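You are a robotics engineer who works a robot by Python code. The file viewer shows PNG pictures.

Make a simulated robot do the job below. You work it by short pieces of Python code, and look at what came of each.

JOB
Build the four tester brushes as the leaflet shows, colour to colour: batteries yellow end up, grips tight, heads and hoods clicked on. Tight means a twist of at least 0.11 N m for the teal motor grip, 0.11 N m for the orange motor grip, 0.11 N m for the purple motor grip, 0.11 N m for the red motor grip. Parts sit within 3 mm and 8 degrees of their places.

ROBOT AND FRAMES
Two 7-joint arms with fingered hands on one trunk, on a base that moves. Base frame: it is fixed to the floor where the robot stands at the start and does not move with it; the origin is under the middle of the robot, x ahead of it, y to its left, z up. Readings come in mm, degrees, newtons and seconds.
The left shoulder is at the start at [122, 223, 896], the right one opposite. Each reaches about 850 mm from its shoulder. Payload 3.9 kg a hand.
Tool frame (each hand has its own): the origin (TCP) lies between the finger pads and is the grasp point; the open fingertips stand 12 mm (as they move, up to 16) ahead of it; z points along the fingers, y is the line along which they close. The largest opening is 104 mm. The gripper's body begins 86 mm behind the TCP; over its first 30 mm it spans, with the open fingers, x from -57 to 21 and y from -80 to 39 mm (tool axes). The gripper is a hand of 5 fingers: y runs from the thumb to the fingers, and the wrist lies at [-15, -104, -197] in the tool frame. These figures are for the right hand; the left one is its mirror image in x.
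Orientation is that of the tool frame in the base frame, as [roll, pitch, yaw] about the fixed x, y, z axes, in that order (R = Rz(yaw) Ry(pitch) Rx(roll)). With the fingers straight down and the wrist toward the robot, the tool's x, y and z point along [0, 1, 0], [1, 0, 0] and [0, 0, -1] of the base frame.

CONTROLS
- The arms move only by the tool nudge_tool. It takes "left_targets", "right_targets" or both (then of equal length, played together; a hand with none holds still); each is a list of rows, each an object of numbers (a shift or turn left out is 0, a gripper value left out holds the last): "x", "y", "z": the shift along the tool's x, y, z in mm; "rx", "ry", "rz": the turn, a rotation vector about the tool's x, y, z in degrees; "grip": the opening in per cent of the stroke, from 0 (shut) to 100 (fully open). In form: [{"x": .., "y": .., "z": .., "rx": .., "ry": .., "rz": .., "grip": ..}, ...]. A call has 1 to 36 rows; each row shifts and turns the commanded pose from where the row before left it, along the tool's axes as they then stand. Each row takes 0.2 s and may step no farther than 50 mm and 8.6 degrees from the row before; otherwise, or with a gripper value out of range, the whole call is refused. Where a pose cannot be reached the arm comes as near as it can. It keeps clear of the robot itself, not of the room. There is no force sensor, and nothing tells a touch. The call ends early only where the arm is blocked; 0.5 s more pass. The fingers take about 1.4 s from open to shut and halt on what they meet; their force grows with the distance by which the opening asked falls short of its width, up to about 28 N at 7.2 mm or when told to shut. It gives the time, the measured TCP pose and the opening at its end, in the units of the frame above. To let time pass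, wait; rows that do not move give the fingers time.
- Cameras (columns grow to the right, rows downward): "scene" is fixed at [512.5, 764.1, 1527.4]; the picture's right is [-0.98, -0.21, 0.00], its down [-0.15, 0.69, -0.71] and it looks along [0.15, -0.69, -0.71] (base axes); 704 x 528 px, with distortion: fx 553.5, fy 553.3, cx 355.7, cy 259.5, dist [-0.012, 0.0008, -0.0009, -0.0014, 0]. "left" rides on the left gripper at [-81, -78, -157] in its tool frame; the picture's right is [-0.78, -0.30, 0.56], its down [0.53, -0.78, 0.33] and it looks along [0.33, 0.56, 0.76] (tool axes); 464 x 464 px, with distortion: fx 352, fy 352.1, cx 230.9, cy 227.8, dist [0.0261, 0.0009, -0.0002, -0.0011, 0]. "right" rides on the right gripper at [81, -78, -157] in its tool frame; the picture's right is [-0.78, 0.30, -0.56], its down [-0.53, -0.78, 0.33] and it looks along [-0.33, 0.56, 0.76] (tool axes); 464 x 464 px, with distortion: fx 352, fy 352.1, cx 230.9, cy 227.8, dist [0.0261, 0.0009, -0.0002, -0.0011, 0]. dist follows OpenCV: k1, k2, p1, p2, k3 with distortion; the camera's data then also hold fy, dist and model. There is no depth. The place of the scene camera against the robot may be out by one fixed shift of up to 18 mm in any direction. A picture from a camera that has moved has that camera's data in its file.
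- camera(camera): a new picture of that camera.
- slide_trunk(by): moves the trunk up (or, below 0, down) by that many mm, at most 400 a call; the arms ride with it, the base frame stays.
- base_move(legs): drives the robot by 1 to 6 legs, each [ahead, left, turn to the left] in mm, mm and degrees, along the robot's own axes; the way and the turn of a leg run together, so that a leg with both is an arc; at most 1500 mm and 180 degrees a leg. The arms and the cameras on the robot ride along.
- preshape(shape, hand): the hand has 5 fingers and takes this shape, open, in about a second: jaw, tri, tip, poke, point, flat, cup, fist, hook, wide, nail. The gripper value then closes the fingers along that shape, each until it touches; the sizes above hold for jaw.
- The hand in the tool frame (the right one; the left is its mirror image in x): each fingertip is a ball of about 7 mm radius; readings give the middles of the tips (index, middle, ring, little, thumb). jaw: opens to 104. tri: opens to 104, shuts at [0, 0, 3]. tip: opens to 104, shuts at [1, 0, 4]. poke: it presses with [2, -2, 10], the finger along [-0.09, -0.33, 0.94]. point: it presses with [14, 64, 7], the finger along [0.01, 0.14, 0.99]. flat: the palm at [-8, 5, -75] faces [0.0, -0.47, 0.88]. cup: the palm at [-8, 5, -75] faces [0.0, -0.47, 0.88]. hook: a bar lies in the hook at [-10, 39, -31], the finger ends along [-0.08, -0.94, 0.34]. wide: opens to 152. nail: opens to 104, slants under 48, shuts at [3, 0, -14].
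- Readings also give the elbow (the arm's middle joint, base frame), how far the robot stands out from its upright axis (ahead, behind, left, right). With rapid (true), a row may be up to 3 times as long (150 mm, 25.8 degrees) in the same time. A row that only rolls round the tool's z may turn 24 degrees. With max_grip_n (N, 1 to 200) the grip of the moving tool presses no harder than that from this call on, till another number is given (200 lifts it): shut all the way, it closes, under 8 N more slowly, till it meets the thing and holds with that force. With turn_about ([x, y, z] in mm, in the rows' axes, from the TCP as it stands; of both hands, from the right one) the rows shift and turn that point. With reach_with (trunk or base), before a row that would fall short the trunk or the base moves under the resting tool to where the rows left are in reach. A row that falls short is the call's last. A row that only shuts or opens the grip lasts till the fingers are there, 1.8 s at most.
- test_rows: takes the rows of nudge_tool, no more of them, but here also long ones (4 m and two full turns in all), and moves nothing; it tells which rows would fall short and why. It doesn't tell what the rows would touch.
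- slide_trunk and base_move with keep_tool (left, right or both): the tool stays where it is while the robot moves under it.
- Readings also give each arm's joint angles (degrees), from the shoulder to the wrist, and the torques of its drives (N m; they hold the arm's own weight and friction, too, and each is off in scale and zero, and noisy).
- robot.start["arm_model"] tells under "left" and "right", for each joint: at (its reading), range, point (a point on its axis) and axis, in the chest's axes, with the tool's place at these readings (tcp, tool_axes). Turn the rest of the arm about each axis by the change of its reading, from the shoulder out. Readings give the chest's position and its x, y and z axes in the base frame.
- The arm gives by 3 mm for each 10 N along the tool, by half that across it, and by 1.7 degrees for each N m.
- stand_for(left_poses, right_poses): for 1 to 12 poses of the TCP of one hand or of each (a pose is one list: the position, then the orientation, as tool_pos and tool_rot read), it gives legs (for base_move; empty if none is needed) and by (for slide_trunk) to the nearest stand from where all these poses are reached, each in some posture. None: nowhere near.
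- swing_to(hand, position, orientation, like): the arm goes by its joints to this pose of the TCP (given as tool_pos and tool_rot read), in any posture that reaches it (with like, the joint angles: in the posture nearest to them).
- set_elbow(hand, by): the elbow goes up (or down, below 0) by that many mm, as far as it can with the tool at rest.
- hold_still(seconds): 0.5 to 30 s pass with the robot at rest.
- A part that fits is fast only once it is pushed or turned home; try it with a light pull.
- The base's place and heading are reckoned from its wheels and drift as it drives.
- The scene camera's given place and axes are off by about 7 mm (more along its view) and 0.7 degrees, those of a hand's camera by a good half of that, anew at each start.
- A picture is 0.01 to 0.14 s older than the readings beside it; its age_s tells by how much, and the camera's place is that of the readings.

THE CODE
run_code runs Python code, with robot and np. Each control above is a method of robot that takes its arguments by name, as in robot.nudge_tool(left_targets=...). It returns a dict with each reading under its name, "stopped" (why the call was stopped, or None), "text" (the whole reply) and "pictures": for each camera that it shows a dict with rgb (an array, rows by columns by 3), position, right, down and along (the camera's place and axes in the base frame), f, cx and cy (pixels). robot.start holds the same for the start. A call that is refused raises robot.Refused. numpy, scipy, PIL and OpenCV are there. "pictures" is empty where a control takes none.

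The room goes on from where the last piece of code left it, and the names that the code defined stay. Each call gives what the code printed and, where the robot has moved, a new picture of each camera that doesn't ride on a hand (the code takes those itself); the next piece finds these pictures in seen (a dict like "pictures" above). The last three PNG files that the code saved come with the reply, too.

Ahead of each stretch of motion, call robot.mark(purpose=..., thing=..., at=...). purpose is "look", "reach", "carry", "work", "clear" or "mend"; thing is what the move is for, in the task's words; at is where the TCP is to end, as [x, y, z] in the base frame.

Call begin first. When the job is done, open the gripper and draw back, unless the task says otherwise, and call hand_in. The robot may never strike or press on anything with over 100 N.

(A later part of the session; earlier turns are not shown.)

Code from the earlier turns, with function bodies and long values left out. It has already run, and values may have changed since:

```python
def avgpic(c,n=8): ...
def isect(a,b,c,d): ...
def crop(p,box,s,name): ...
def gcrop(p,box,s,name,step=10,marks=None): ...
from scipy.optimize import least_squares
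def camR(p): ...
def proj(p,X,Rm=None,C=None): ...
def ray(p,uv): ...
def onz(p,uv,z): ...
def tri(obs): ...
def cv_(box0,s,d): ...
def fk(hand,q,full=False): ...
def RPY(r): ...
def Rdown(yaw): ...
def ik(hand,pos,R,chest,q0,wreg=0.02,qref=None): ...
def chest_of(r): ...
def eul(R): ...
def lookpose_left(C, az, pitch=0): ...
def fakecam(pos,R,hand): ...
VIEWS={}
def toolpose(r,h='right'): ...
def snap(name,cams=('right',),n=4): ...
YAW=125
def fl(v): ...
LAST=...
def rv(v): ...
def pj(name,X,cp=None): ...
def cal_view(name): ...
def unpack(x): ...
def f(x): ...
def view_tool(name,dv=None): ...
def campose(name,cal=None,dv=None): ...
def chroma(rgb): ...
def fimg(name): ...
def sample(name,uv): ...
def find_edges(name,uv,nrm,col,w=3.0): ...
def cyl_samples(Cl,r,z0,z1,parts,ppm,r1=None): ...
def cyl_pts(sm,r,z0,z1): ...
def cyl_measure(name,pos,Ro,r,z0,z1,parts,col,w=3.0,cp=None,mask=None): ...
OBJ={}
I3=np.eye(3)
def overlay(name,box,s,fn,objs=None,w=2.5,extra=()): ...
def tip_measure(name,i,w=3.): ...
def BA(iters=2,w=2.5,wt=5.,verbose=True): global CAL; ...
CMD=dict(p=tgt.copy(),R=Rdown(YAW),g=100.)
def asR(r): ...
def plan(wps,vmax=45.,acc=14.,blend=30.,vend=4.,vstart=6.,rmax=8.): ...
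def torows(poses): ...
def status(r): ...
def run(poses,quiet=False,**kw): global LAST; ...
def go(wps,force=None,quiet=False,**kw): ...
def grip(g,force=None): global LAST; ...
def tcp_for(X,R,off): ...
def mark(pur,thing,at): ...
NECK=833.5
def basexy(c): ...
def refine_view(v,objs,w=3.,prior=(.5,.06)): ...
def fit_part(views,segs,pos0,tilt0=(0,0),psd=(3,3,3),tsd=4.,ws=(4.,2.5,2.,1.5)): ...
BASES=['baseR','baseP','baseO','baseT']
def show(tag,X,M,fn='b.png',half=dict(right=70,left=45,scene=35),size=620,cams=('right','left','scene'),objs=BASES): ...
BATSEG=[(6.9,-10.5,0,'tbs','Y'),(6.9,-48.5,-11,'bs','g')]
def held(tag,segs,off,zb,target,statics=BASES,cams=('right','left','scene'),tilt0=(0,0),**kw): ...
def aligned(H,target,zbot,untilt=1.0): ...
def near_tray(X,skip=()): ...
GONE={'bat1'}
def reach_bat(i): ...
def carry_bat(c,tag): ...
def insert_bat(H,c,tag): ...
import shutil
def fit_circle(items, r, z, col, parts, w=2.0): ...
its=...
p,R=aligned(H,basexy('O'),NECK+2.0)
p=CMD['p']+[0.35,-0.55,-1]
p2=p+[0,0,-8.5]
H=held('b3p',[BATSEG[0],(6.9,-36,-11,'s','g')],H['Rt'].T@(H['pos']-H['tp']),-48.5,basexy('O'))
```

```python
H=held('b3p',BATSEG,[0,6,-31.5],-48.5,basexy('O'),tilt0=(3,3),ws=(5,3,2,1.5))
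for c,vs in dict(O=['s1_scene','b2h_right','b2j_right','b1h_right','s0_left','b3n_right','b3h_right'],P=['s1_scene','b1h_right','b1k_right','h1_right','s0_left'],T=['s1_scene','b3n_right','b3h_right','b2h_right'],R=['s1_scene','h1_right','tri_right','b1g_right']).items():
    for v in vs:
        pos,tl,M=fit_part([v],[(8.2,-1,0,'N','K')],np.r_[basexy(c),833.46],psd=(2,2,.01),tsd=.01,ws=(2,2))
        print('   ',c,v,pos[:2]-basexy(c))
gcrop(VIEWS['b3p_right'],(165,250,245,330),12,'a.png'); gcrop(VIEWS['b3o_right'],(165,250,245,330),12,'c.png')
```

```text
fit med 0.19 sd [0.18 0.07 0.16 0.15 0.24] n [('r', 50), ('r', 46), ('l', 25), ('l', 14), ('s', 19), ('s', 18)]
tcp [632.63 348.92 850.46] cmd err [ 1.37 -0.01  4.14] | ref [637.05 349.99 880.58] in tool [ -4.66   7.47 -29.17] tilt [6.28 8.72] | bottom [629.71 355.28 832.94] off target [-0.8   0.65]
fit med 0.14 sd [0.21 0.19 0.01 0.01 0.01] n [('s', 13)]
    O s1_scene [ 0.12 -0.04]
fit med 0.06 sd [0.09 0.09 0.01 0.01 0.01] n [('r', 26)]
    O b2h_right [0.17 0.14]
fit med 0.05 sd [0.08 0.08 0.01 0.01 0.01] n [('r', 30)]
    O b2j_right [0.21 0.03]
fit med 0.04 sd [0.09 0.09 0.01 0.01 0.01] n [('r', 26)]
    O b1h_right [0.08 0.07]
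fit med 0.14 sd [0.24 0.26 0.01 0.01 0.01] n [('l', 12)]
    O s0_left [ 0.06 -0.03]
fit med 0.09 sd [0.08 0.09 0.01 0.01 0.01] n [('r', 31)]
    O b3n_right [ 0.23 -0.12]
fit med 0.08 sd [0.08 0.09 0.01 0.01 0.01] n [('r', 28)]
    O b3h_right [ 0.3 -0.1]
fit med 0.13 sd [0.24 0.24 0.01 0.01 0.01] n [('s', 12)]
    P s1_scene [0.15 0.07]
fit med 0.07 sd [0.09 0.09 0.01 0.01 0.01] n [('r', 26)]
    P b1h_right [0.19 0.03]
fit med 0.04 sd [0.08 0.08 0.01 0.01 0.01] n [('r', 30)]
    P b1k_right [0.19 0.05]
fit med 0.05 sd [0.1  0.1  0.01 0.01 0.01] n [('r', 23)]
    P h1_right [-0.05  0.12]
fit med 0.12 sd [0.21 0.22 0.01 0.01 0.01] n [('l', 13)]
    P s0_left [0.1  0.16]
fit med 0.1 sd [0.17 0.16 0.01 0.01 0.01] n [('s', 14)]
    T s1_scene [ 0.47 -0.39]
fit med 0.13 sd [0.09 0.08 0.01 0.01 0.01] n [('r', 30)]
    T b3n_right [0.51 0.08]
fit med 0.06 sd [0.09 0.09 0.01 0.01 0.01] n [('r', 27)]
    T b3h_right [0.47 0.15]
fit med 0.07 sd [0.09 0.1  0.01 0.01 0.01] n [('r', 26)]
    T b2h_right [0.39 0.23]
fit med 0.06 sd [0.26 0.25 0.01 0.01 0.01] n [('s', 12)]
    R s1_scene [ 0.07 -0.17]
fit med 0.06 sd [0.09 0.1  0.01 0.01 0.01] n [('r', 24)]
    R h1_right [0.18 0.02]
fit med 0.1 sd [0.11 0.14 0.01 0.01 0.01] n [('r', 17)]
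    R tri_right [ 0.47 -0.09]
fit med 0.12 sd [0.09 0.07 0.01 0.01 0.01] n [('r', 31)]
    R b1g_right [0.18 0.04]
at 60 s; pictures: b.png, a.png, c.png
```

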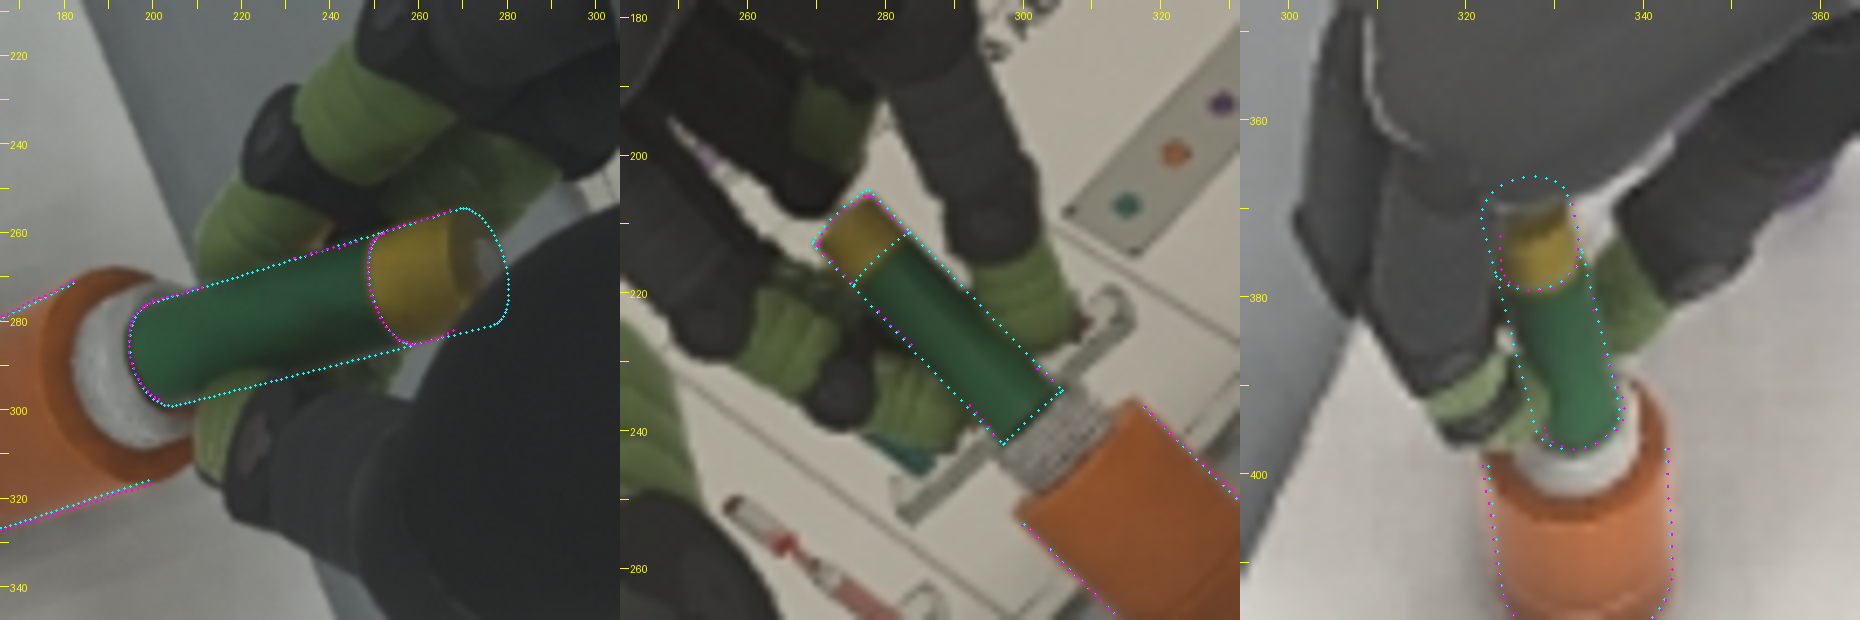

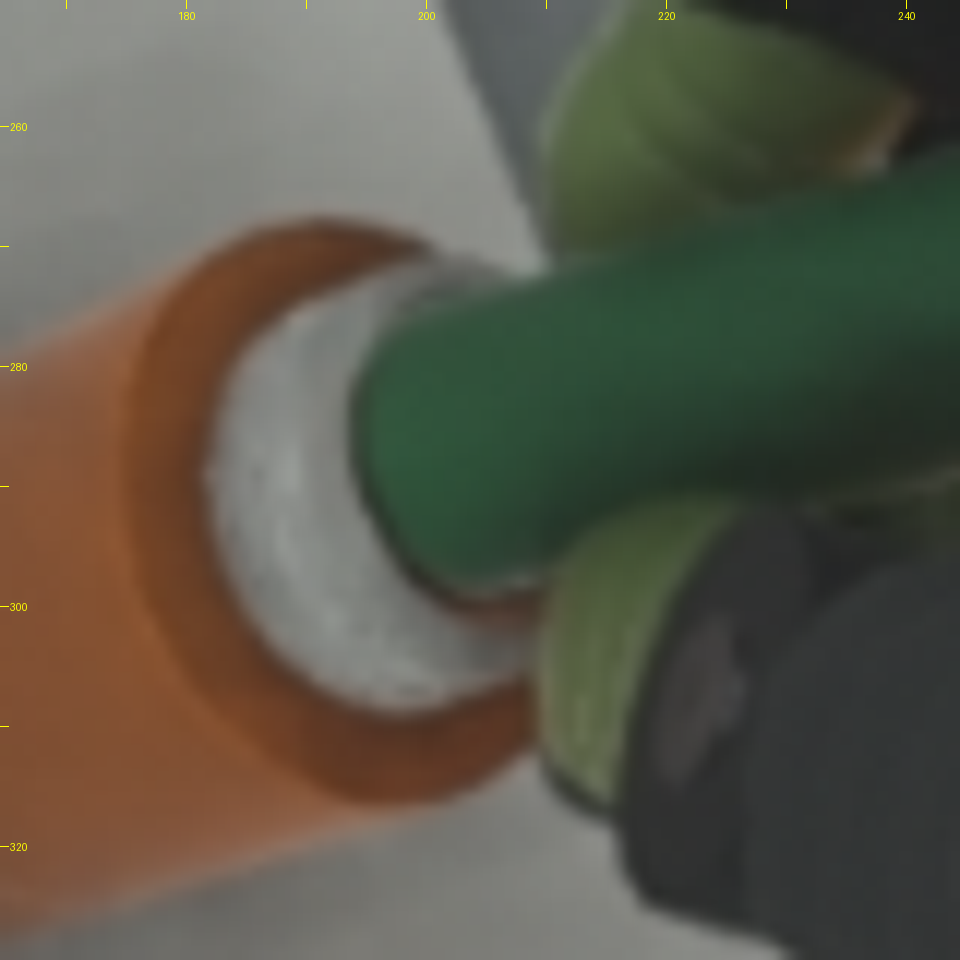

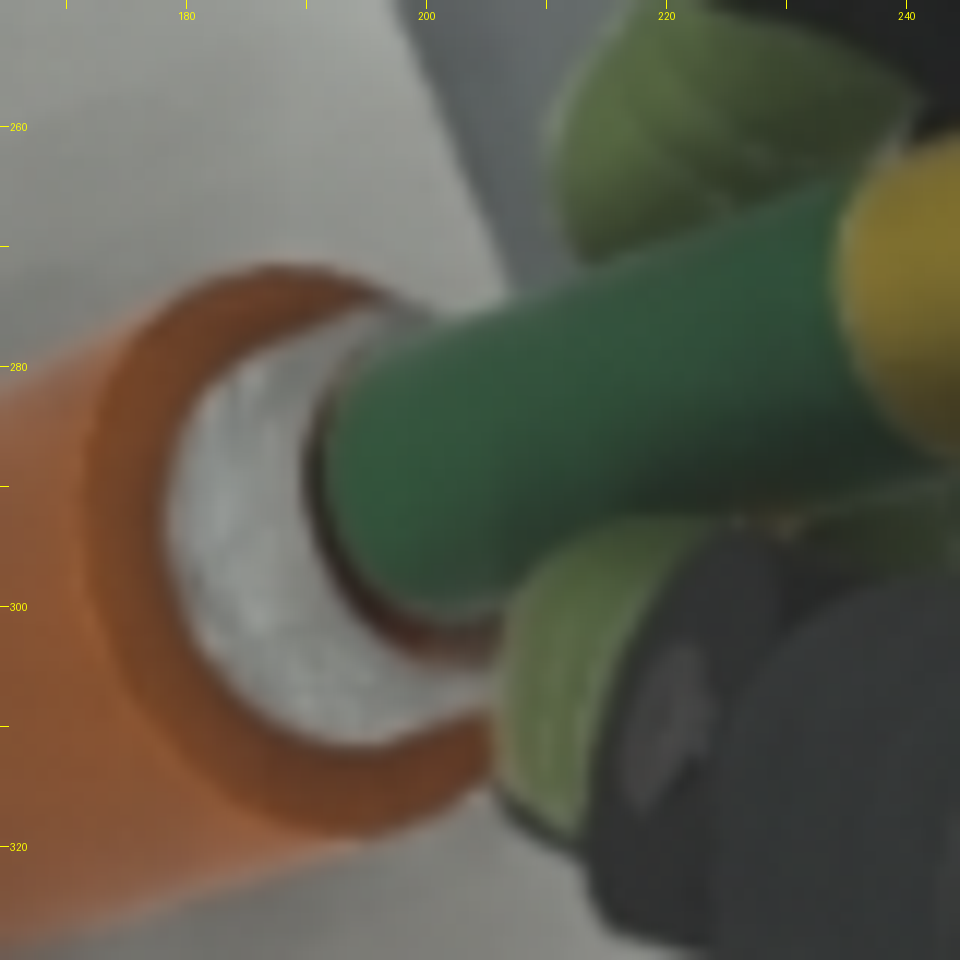

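```python
BXY={c:OBJ['base'+c]['pos'][:2]+d for c,d in dict(R=[.2,0],P=[.15,.07],O=[.2,0],T=[.45,.1]).items()}
def basexy(c): return BXY[c].copy()
p=CMD['p']+[0,0,7.5]; p2=p+[0.4,-0.3,0]
mark('mend','battery',p2)
go([(p,),(p2,)],vmax=4,acc=2,vstart=2,vend=1,blend=0)
snap('b3q',('right','left','scene'))
H=held('b3q',BATSEG,[0,5,-28],-48.5,basexy('O'),ws=(6,4,2.5,2,1.5)); print(LAST['right_fingertips'])
```

```text
t 60.5 pos [631.8 349.  853.4] err [ 0.14  0.37 -0.42] rot err [-0.05  0.12 -0.04] open 3.9 stopped None
fit med 0.2 sd [0.17 0.07 0.15 0.14 0.23] n [('r', 51), ('r', 41), ('l', 25), ('l', 17), ('s', 19), ('s', 17)]
tcp [631.83 348.94 853.92] cmd err [0.17 0.31 0.11] | ref [634.81 350.81 883.9 ] in tool [ -3.16   6.56 -29.29] tilt [5.5  7.04] | bottom [628.87 355.45 835.98] off target [-1.84  0.82]
[[7.9, 13.4, 3.8], [-9.8, 1.2, 0.6], [-25.5, -4.0, -65.4], [-36.9, -5.4, -69.7], [0.1, -9.8, 2.6]]
at 61 s; pictures: scene, b.png
```

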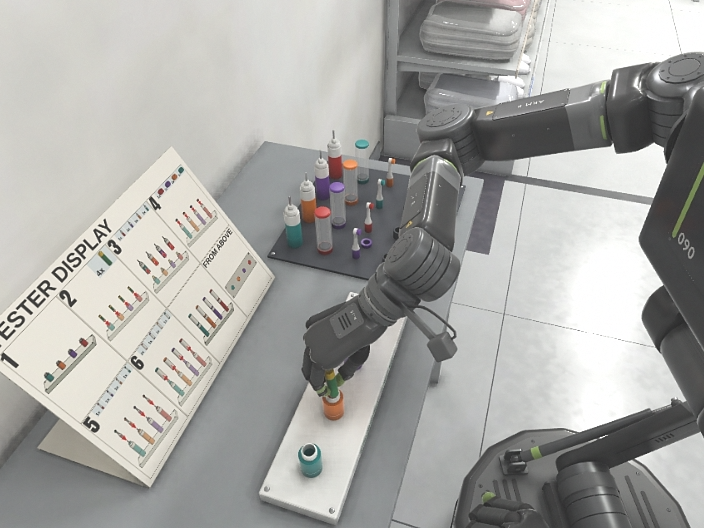

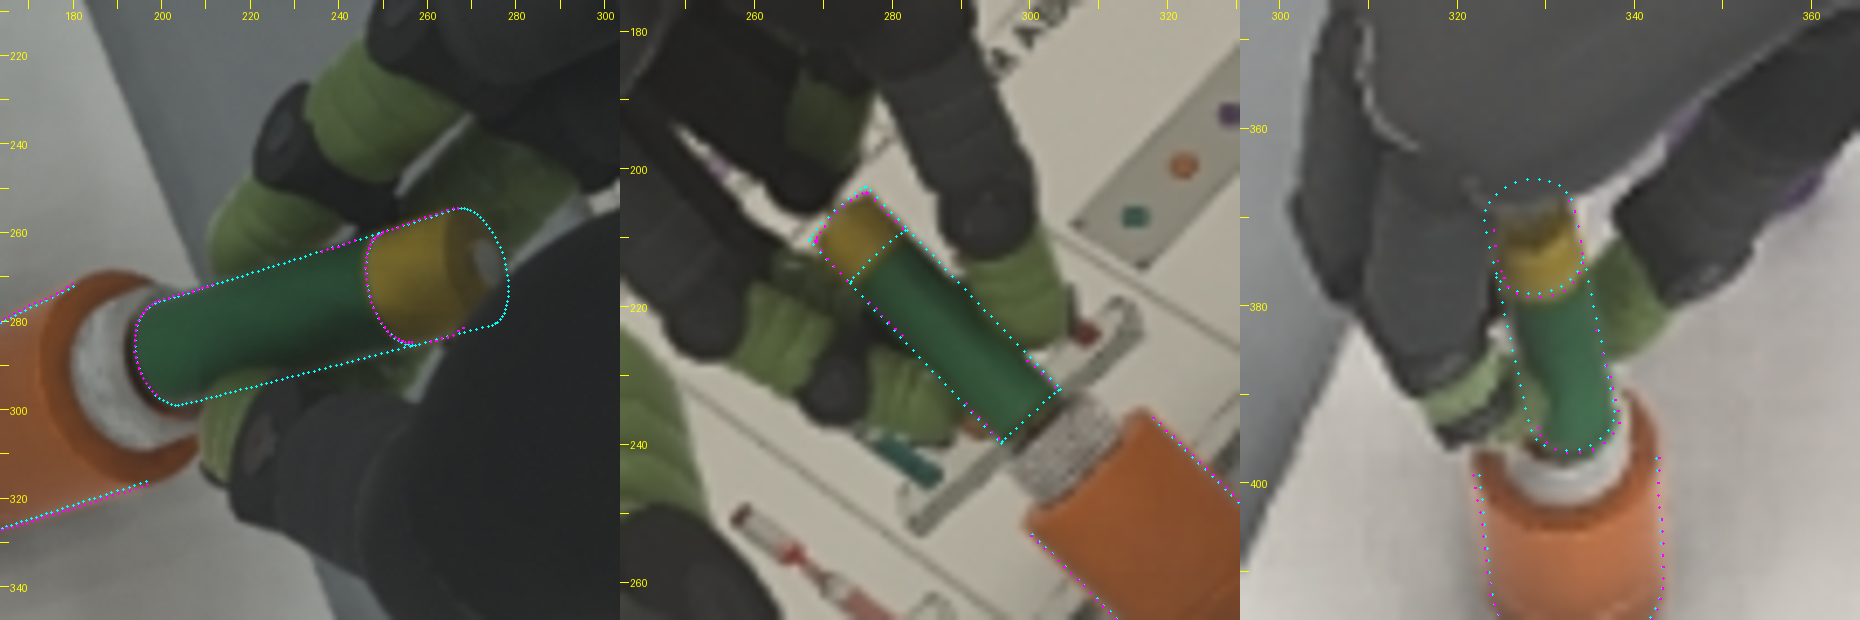

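```python
p,R=aligned(H,basexy('O')+[0.3,-0.25],NECK+2.0,untilt=0.6)
mark('mend','battery',p)
go([(p,R)],vmax=4,acc=3,vstart=2,vend=1.5,rmax=2.5)
snap('b3r',('right','left','scene'))
H=held('b3r',BATSEG,H['Rt'].T@(H['pos']-H['tp']),-48.5,basexy('O'),tilt0=(2,3)); print(LAST['right_fingertips'])
```

```text
t 61.4 pos [633.9 349.4 853. ] err [ 1.45  0.79 -0.85] rot err [ 0.33 -0.07 -0.15] open 4.0 stopped None
fit med 0.16 sd [0.17 0.07 0.11 0.13 0.24] n [('r', 52), ('r', 38), ('l', 25), ('l', 23), ('s', 15), ('s', 13)]
tcp [633.16 349.3  853.33] cmd err [ 0.7   0.69 -0.52] | ref [634.15 352.72 883.2 ] in tool [ -3.33   6.77 -29.13] tilt [2.5 3.5] | bottom [631.19 354.83 834.84] off target [0.48 0.21]
[[7.9, 13.4, 3.8], [-9.8, 1.2, 0.6], [-25.5, -4.0, -65.4], [-36.9, -5.4, -69.7], [0.1, -9.8, 2.6]]
at 61 s; pictures: scene, b.png
```

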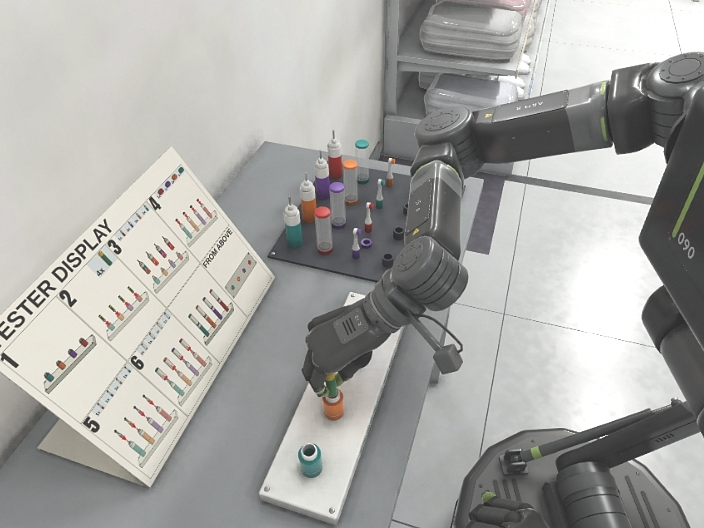

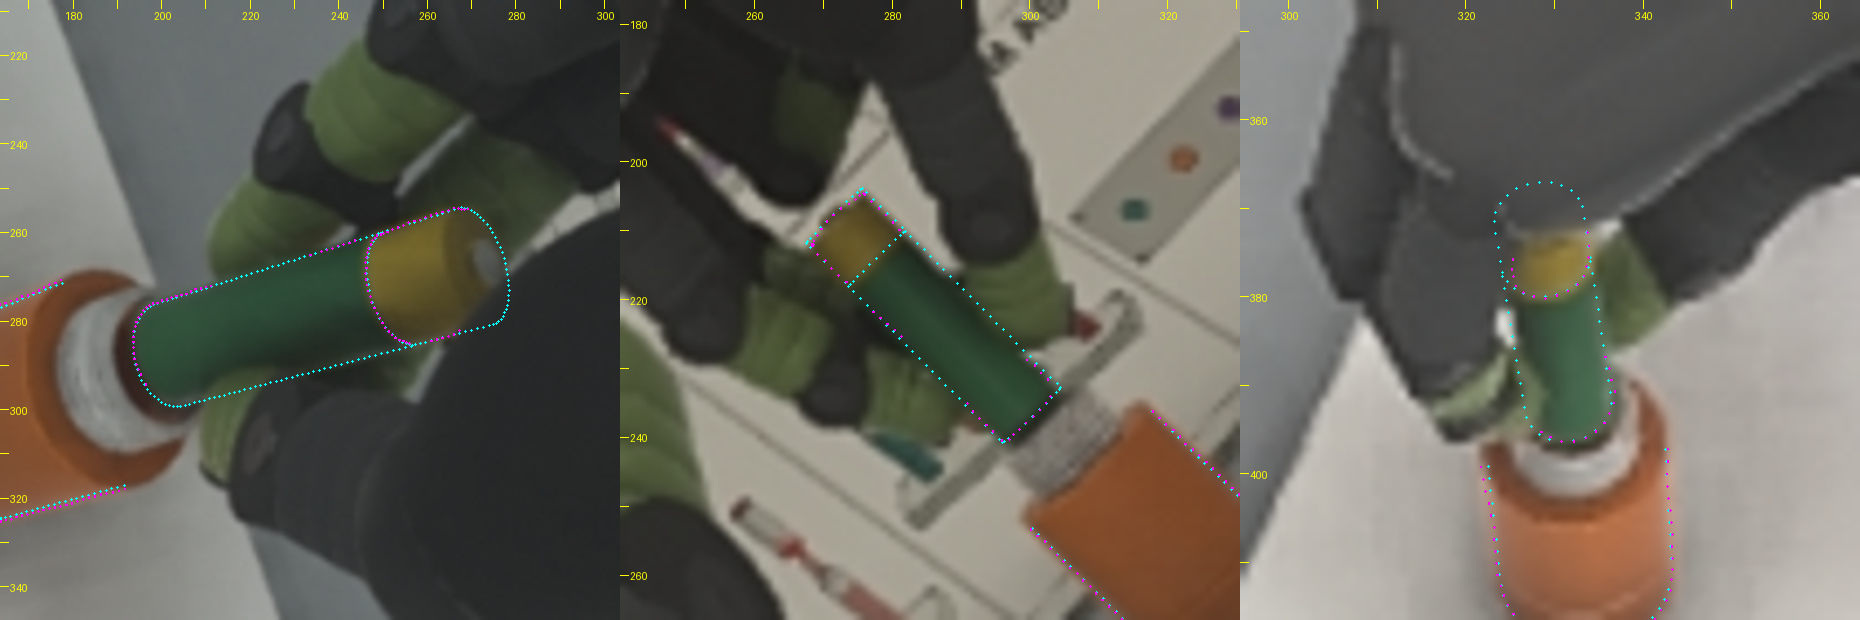

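```python
p=CMD['p']+[-0.25,-0.2,-4.0]
mark('mend','battery',p)
go([(p,)],vmax=2,acc=1,vstart=1.2,vend=1.2)
snap('b3s',('right','left','scene'))
H=held('b3s',[BATSEG[0],(6.9,-42,-11,'s','g')],H['Rt'].T@(H['pos']-H['tp']),-48.5,basexy('O'),tilt0=(2.5,3.5)); print(LAST['right_fingertips'])
```

```text
t 62.1 pos [632.  347.  850.9] err [-0.2  -1.41  1.05] rot err [ 0.11 -0.1  -0.37] open 4.0 stopped None
fit med 0.18 sd [0.23 0.08 0.17 0.23 0.64] n [('r', 52), ('r', 12), ('l', 25), ('l', 10), ('s', 15), ('s', 3)]
tcp [632.69 349.15 850.96] cmd err [0.49 0.74 1.12] | ref [634.51 352.41 880.03] in tool [ -3.82   7.2  -28.15] tilt [2.7  3.86] | bottom [631.24 354.69 831.69] off target [0.53 0.06]
[[7.9, 13.4, 3.8], [-9.8, 1.2, 0.6], [-25.5, -4.0, -65.4], [-36.9, -5.4, -69.7], [0.1, -9.8, 2.6]]
at 62 s; pictures: scene, b.png
```

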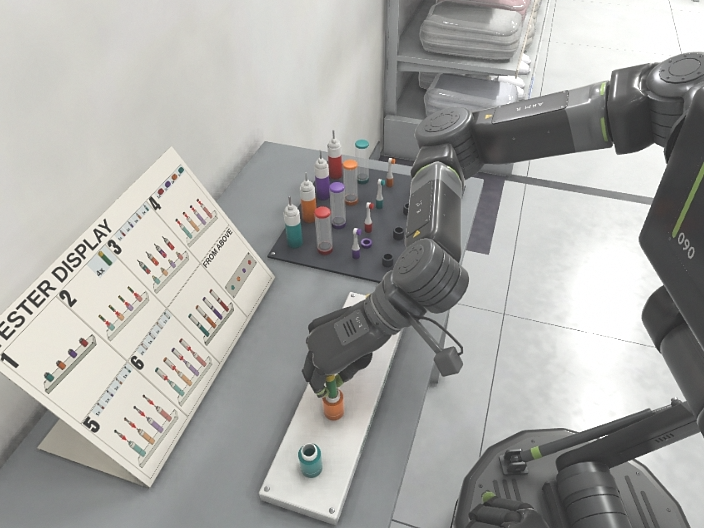

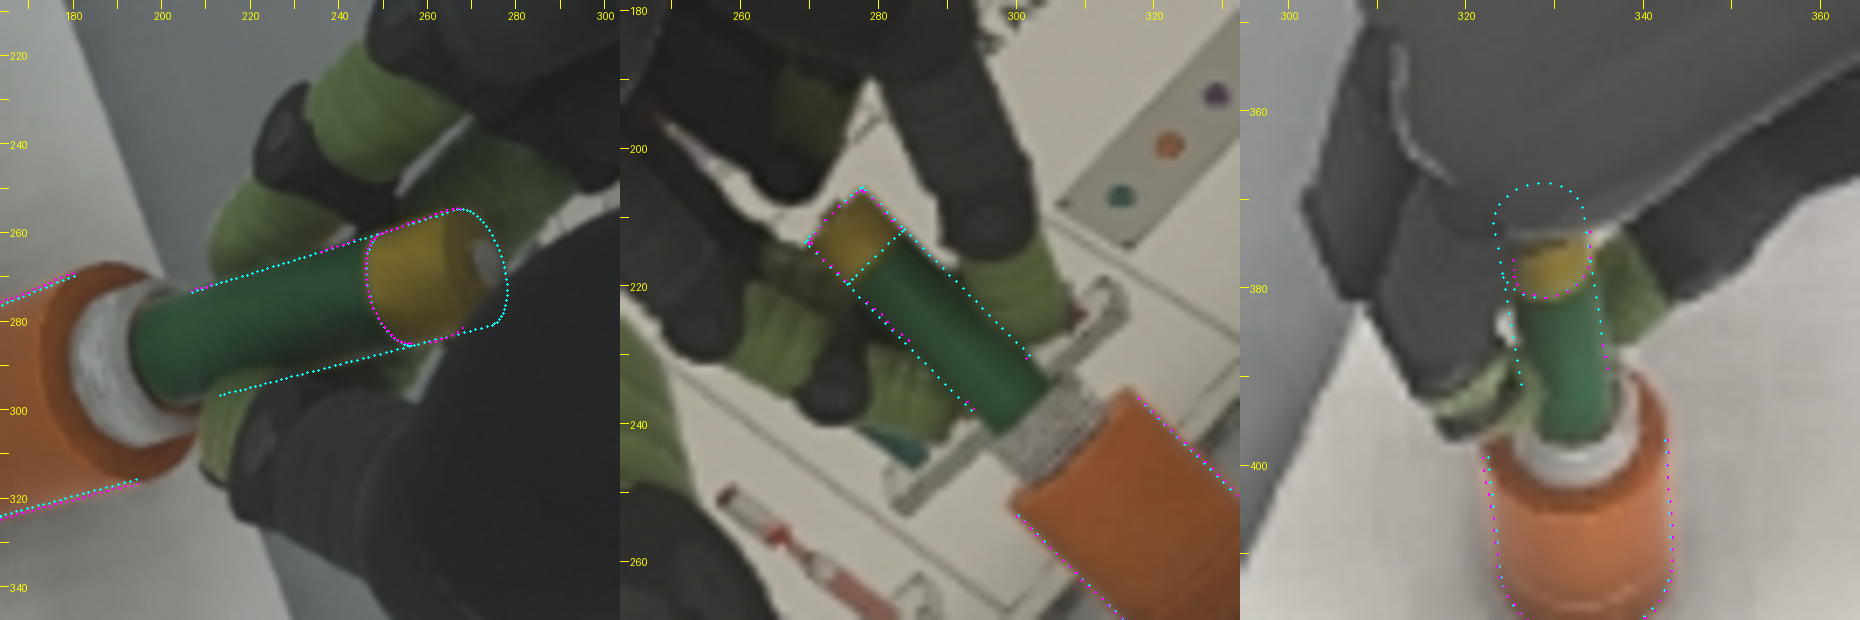

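```python
p,R=aligned(H,basexy('O'),NECK-6.3,untilt=0.85)
mark('mend','battery',p)
go([(p,R)],vmax=2,acc=1,vstart=1.2,vend=1.2,rmax=1.5)
snap('b3t',('right','left','scene'))
H=held('b3t',[BATSEG[0],(6.9,-38,-11,'s','g')],H['Rt'].T@(H['pos']-H['tp']),-48.5,basexy('O'),tilt0=(.5,.5)); print(LAST['right_fingertips'])
if H['bot'][2]<NECK-4.5 and np.linalg.norm(H['bot'][:2]-basexy('O'))<1.3:
    mark('clear','battery',CMD['p']); grip(17)
    snap('b3u',('right','left','scene')); shutil.copy('b.png','a.png')
    show('b3u',np.r_[basexy('O'),845],[])
```

```text
t 63.0 pos [630.9 349.2 847.4] err [0.34 0.08 1.79] rot err [-0.08  0.08 -0.2 ] open 4.0 stopped None
fit med 0.18 sd [0.33 0.1  0.19 0.39 1.8 ] n [('r', 53), ('r', 7), ('l', 38), ('l', 4), ('s', 7)]
tcp [631.   349.31 846.54] cmd err [0.44 0.18 0.93] | ref [630.45 354.3  875.71] in tool [ -3.1    6.84 -28.63] tilt [-0.05  2.13] | bottom [628.65 354.25 827.25] off target [-2.06 -0.38]
[[7.9, 13.4, 3.8], [-9.8, 1.2, 0.6], [-25.5, -4.0, -65.4], [-36.9, -5.4, -69.7], [0.0, -8.3, 3.5]]
at 63 s; pictures: scene, b.png
```

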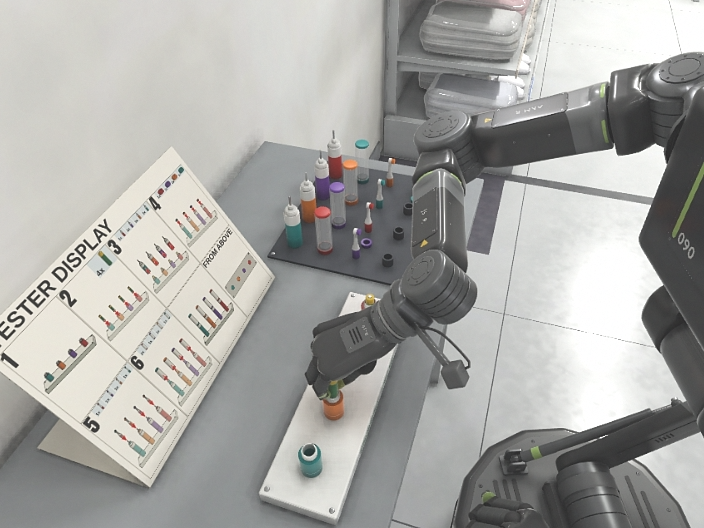

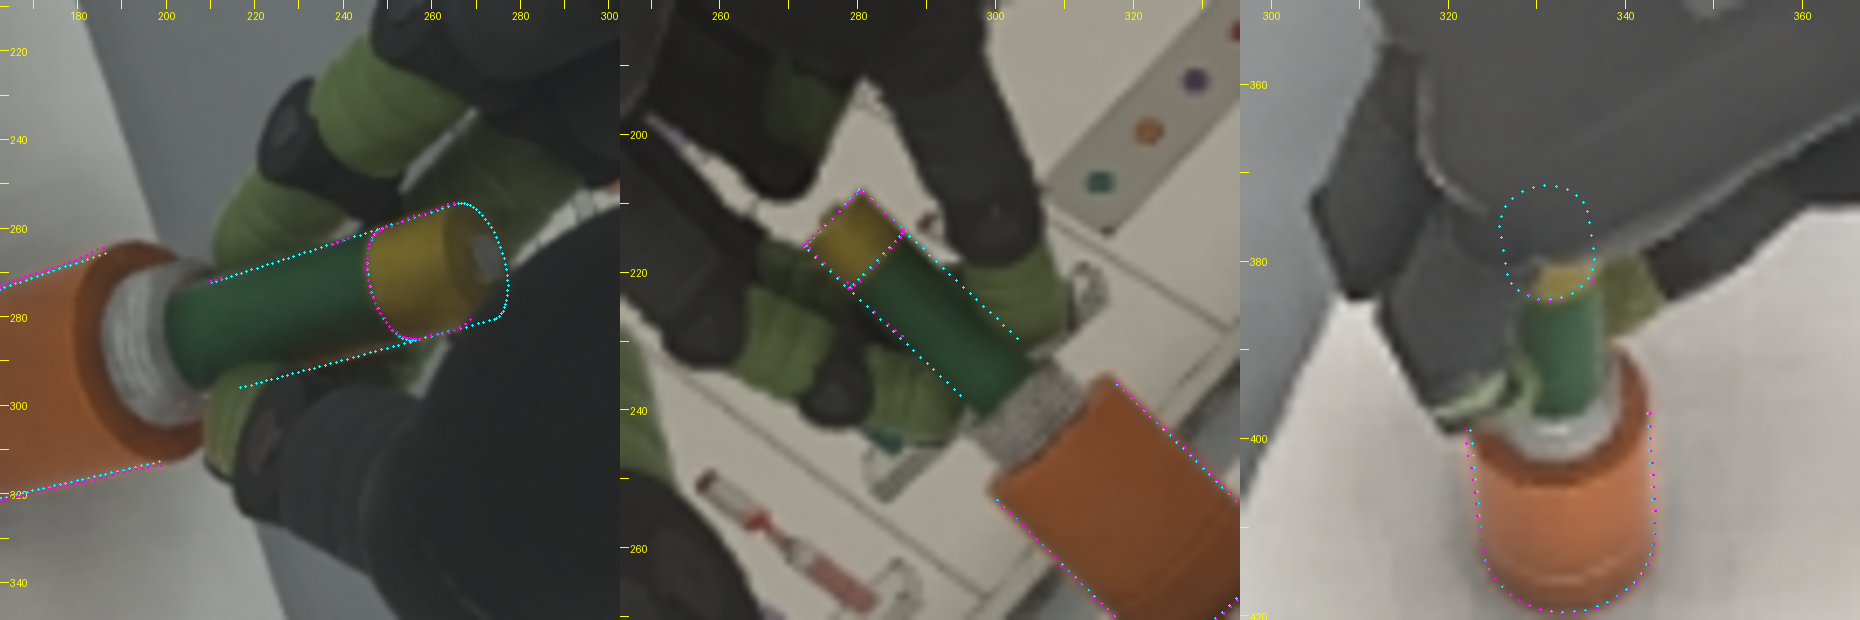

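```python
mark('clear','battery',CMD['p']); grip(18)
snap('b3u',('right','left','scene'))
H=held('b3u',[(6.9,-10.5,0,'tbs','Y')],CMD['R'].T@(np.r_[basexy('O'),844.2]-CMD['p']),-48.5,basexy('O'),tsd=1)
```

```text
t 64.5 pos [630.6 349.2 847.6] err [0.04 0.08 1.99] rot err [-0.08  0.08 -0.2 ] open 19.4 stopped None
 tips [[8.3, 16.2, 3.7], [-8.2, 16.3, 4.2], [-25.3, -6.5, -57.7], [-36.3, -8.4, -62.8], [-0.3, -17.1, 3.2]]
fit med 0.16 sd [0.18 0.11 0.14 0.76 0.84] n [('r', 78), ('l', 39), ('s', 28)]
tcp [630.78 349.34 846.69] cmd err [0.22 0.22 1.08] | ref [631.13 354.04 844.2 ] in tool [4.21 2.65 1.9 ] tilt [-0.    0.05] | bottom [631.09 354.03 795.7 ] off target [ 0.38 -0.6 ]
at 65 s; pictures: scene, b.png
```

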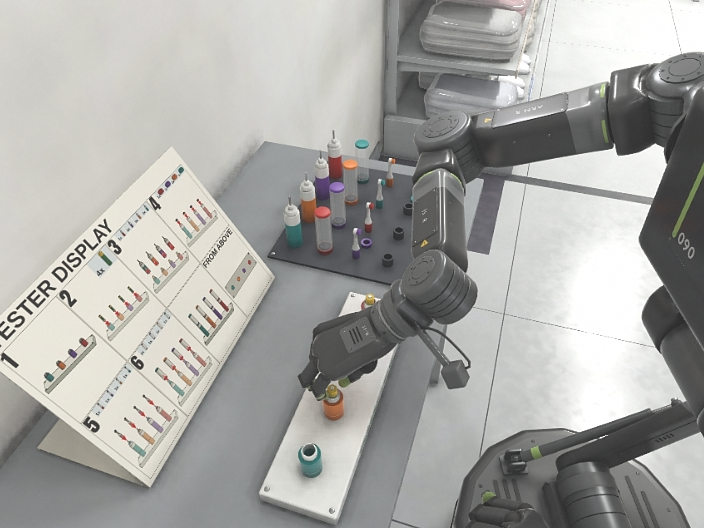

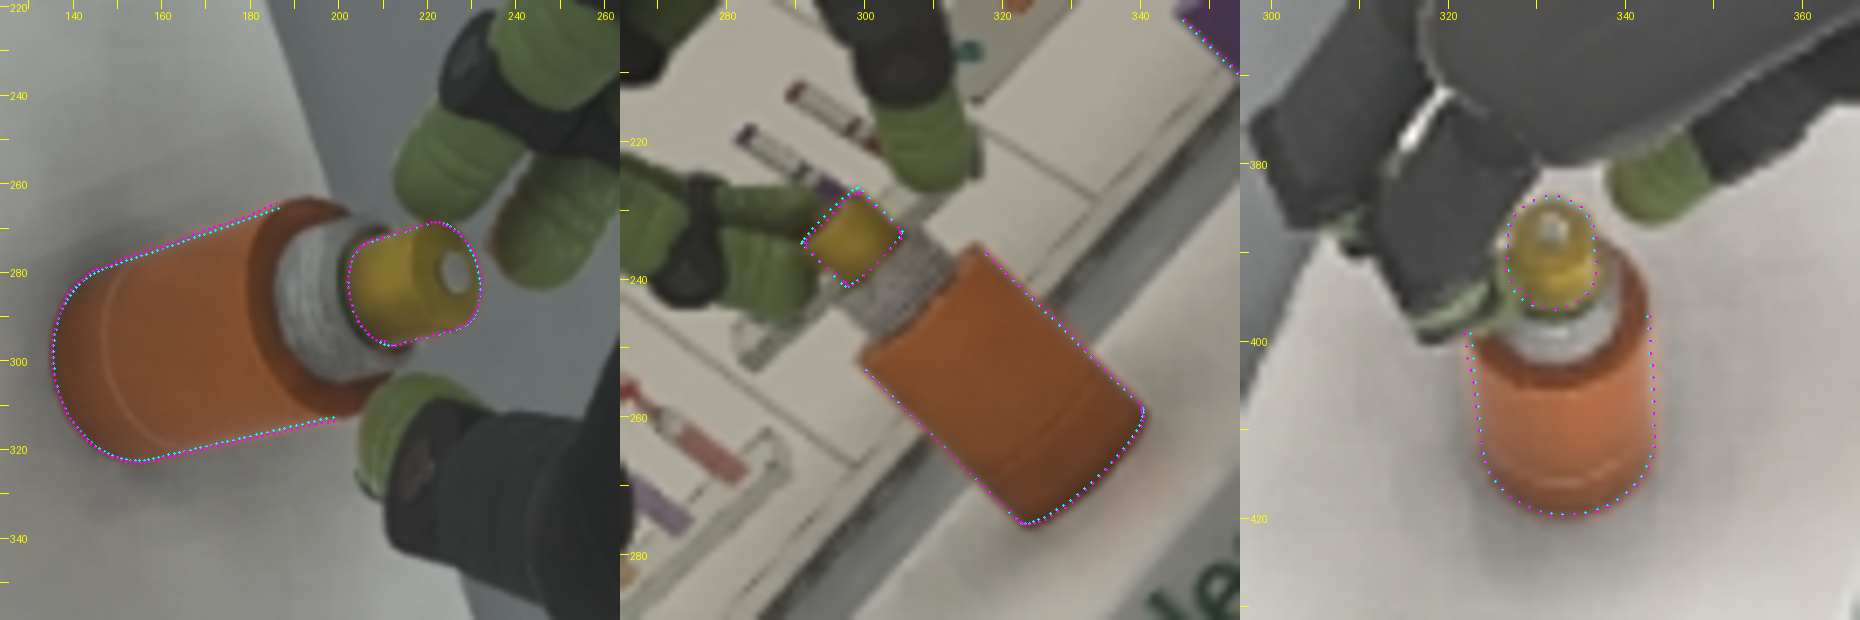

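```python
ERR=np.array([0.8,0.8,0.5]); GB=np.array([0.1,1.6,-2.6])
g=tcp_for(OBJ['bat4']['pos'],YAW,GB)-ERR; p0=CMD['p'].copy()
poses=plan([([p0[0],p0[1],892],None,26),([g[0],g[1],892],YAW,26),(g,)],blend=[25,35],vmax=48,acc=12)
RLt=toolpose(LAST,'left')[1]; d=RLt.T@np.array([15,78,12.]); n=len(poses)
w=np.diff(0.5-0.5*np.cos(np.linspace(0,np.pi,n+1)))
lrows=[dict(x=float(d[0]*a),y=float(d[1]*a),z=float(d[2]*a)) for a in w]
mark('reach','battery',g)
run(poses,left_targets=lrows); print(LAST['left_tool_pos'],LAST['left_elbow'],LAST['right_joint angles'])
snap('b4g',('right','left'))
tp,Rt=view_tool('b4g_right')
pos,tl,M=fit_part(['b4g_right'],[(6.9,-10.5,0,'tbs','Y')],OBJ['bat4']['pos'],psd=(3,3,.3),tsd=.1)
print('battery in tool',Rt.T@(pos-tp)); overlay('b4g_right',(130,180,330,380),3,'b.png',objs=[],extra=M)
overlay('b4g_left',(0,0,464,464),2,'c.png',objs=BASES)
```

```text
t 69.2 pos [ 579.  -227.2  810.7] err [ 0.42 -1.29 -0.65] rot err [ 0.03 -0.22 -0.2 ] open 25.2 stopped None
[449.6, 581.0, 883.3] [45.8, 784.5, 1101.2] [70.2, 103.3, -101.4, 93.6, 133.5, -29.3, -61.9]
fit med 0.09 sd [0.22 0.07 0.29 0.1  0.1 ] n [('r', 74)]
battery in tool [ 0.71  2.31 -3.79]
at 69 s; pictures: scene, b.png, c.png
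```

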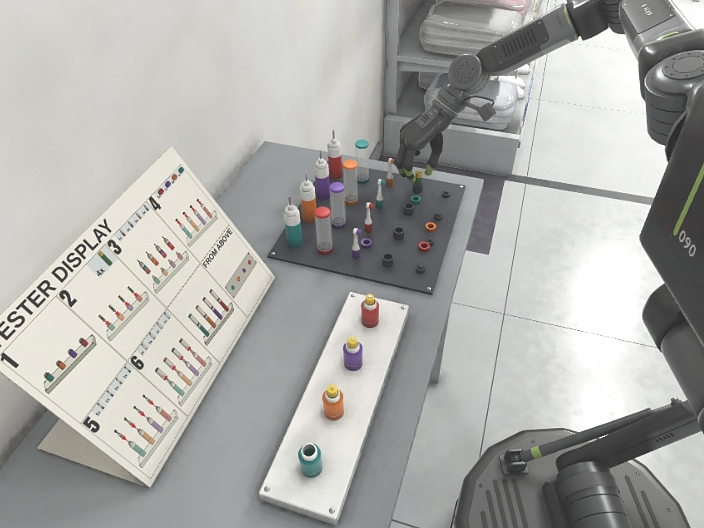

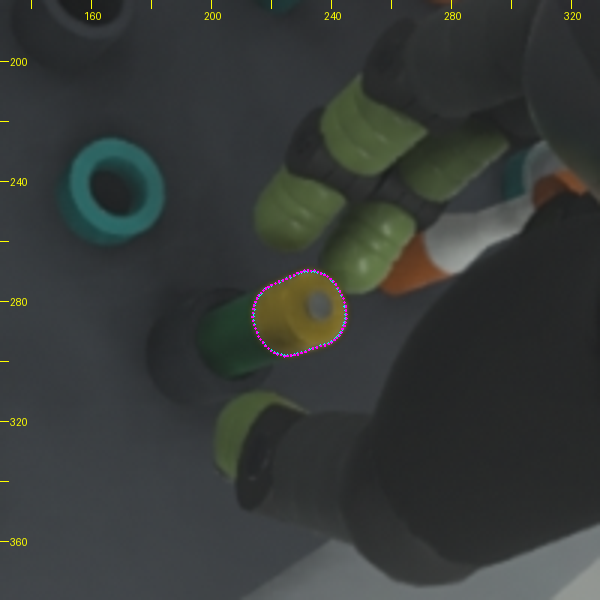

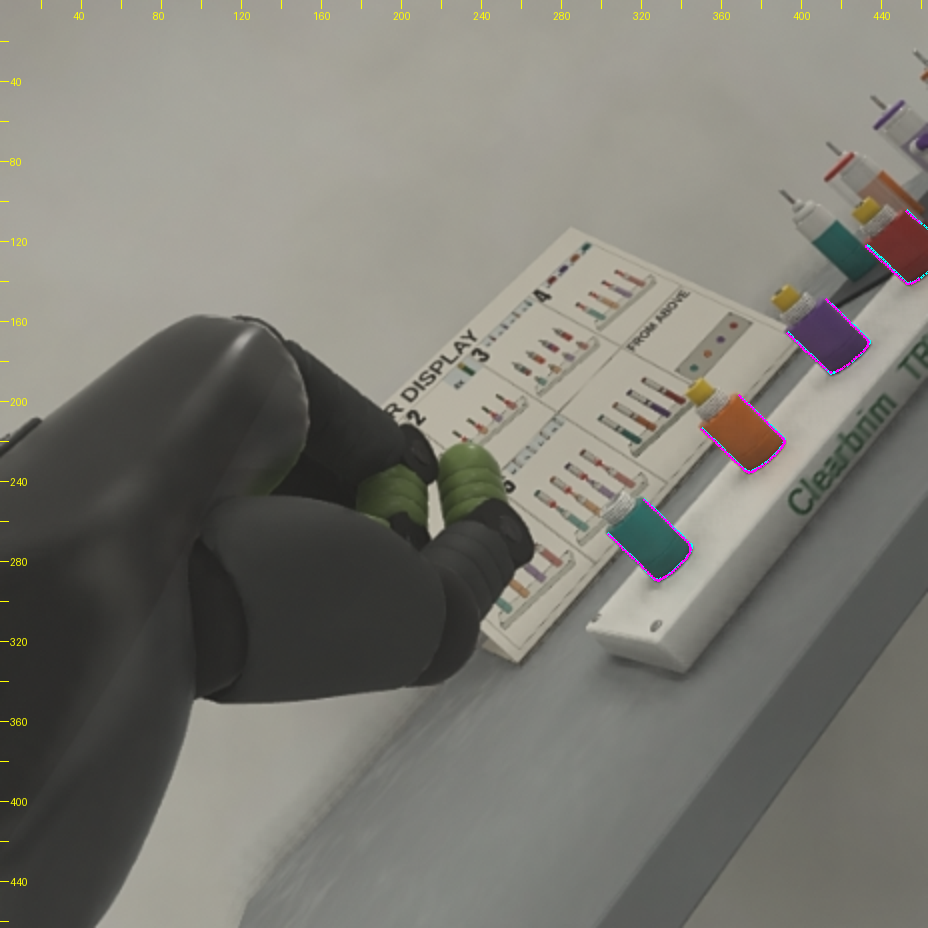

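```python
GB=np.array([0.5,2.2,-3.2]); ERR=np.array([0.6,0.5,0.4]); GONE.add('bat4')
grip(0,force=7)
c='T'; h=tcp_for([*basexy(c),NECK+48.5+5],YAW,GB)-ERR
mark('carry','battery',h); p0=CMD['p'].copy()
go([([p0[0],p0[1],912],),([h[0],h[1],912],),(h,)],blend=[55,22],vmax=47,acc=11)
snap('b4h',('right','left','scene'))
H=held('b4h',BATSEG,GB,-48.5,basexy(c)); print(LAST['right_fingertips'],LAST['right_joint angles'])
```

```text
t 70.7 pos [ 579.  -227.2  810.7] err [ 0.42 -1.29 -0.65] rot err [-0.02 -0.14 -0.2 ] open 5.0 stopped None
 tips [[9.6, 10.4, 4.0], [-8.0, 10.5, 3.4], [-24.8, -7.4, -59.9], [-35.9, -7.5, -64.6], [-0.2, -10.9, 2.5]]
t 75.8 pos [639.4 442.  884. ] err [ 0.99 -0.28  0.6 ] rot err [-0.11 -0.2  -0.2 ] open 5.9 stopped None
fit med 0.2 sd [0.11 0.08 0.1  0.16 0.19] n [('r', 59), ('r', 45), ('l', 27), ('l', 53), ('s', 29), ('s', 17)]
tcp [639.53 443.11 883.94] cmd err [1.12 0.83 0.54] | ref [641.7  443.53 887.58] in tool [-0.9   2.03 -3.63] tilt [-1.42  0.72] | bottom [641.09 442.33 839.1 ] off target [ 0.57 -2.12]
[[8.8, 9.3, 3.9], [-8.7, 10.1, 4.1], [-24.4, -4.1, -65.2], [-37.0, -5.2, -71.6], [-1.0, -11.4, 3.1]] [72.9, 11.3, -76.6, 87.1, 40.1, -75.0, 54.0]
at 76 s; pictures: scene, b.png
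```

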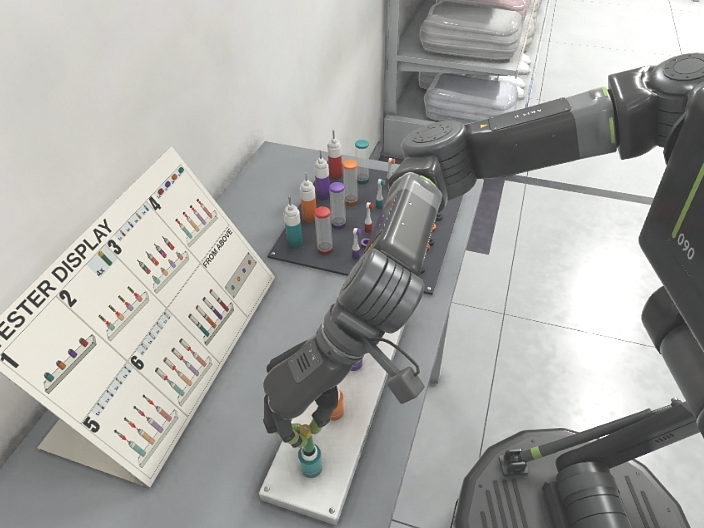

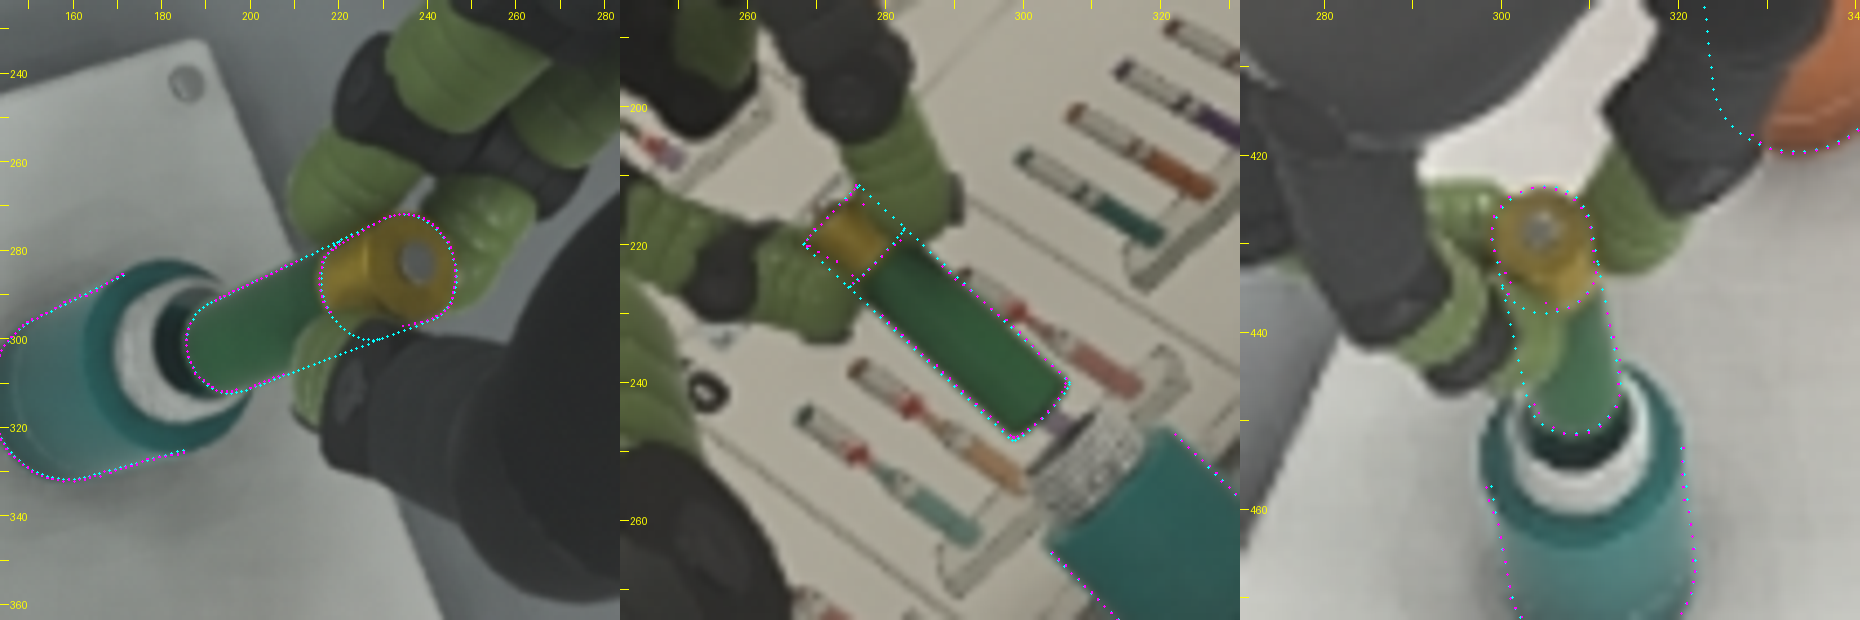

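```python
def intool(H): return H['Rt'].T@(H['pos']-H['tp'])
def centre(H,tag,segs,zb,target,zs,tol=0.5,thing='',untilt=1.0,pur='carry',**kw):
    for i,z in enumerate(zs):
        p,R=aligned(H,target,z,untilt if np.linalg.norm(H['tilt'])>0.7 else 0)
        mark(pur,thing,p); go([(p,R)],vmax=5,acc=3,vstart=2,vend=1.5,rmax=2.5)
        snap(tag+str(i),('right','left','scene'))
        H=held(tag+str(i),segs,intool(H),zb,target,**kw)
        if np.linalg.norm(H['bot'][:2]-target)<tol: return H,True
    return H,False
H,ok=centre(H,'b4i',BATSEG,-48.5,basexy('T'),[NECK+2.2,NECK+1.4],thing='battery')
if ok:
    p=CMD['p']-[0,0,H['bot'][2]-(NECK-3)]; go([(p,)],vmax=2.5,acc=1,vstart=1.5,vend=1.5)
    snap('b4k',('right','left','scene'))
    H=held('b4k',[BATSEG[0],(6.9,-42,-11,'s','g')],intool(H),-48.5,basexy('T'))
```

```text
t 76.7 pos [637.3 441.9 881. ] err [ 0.02 -1.38  1.02] rot err [ 0.07  0.17 -0.21] open 5.9 stopped None
fit med 0.2 sd [0.12 0.08 0.11 0.16 0.19] n [('r', 59), ('r', 44), ('l', 29), ('l', 56), ('s', 28), ('s', 15)]
tcp [637.53 442.82 880.68] cmd err [ 0.25 -0.47  0.69] | ref [639.77 443.12 884.03] in tool [-0.97  2.09 -3.33] tilt [0.08 0.7 ] | bottom [639.18 443.19 835.53] off target [-1.35 -1.26]
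t 77.2 pos [637.5 443.8 880.6] err [-0.58 -0.8   1.27] rot err [-0.25 -0.14 -0.01] open 6.3 stopped None
fit med 0.19 sd [0.12 0.08 0.11 0.16 0.19] n [('r', 59), ('r', 44), ('l', 28), ('l', 53), ('s', 30), ('s', 18)]
tcp [637.94 445.33 880.16] cmd err [-0.14  0.73  0.83] | ref [639.98 445.68 883.79] in tool [-0.88  1.99 -3.56] tilt [-0.37 -0.36] | bottom [640.28 445.37 835.29] off target [-0.24  0.92]
at 77 s; pictures: scene, b.png
```

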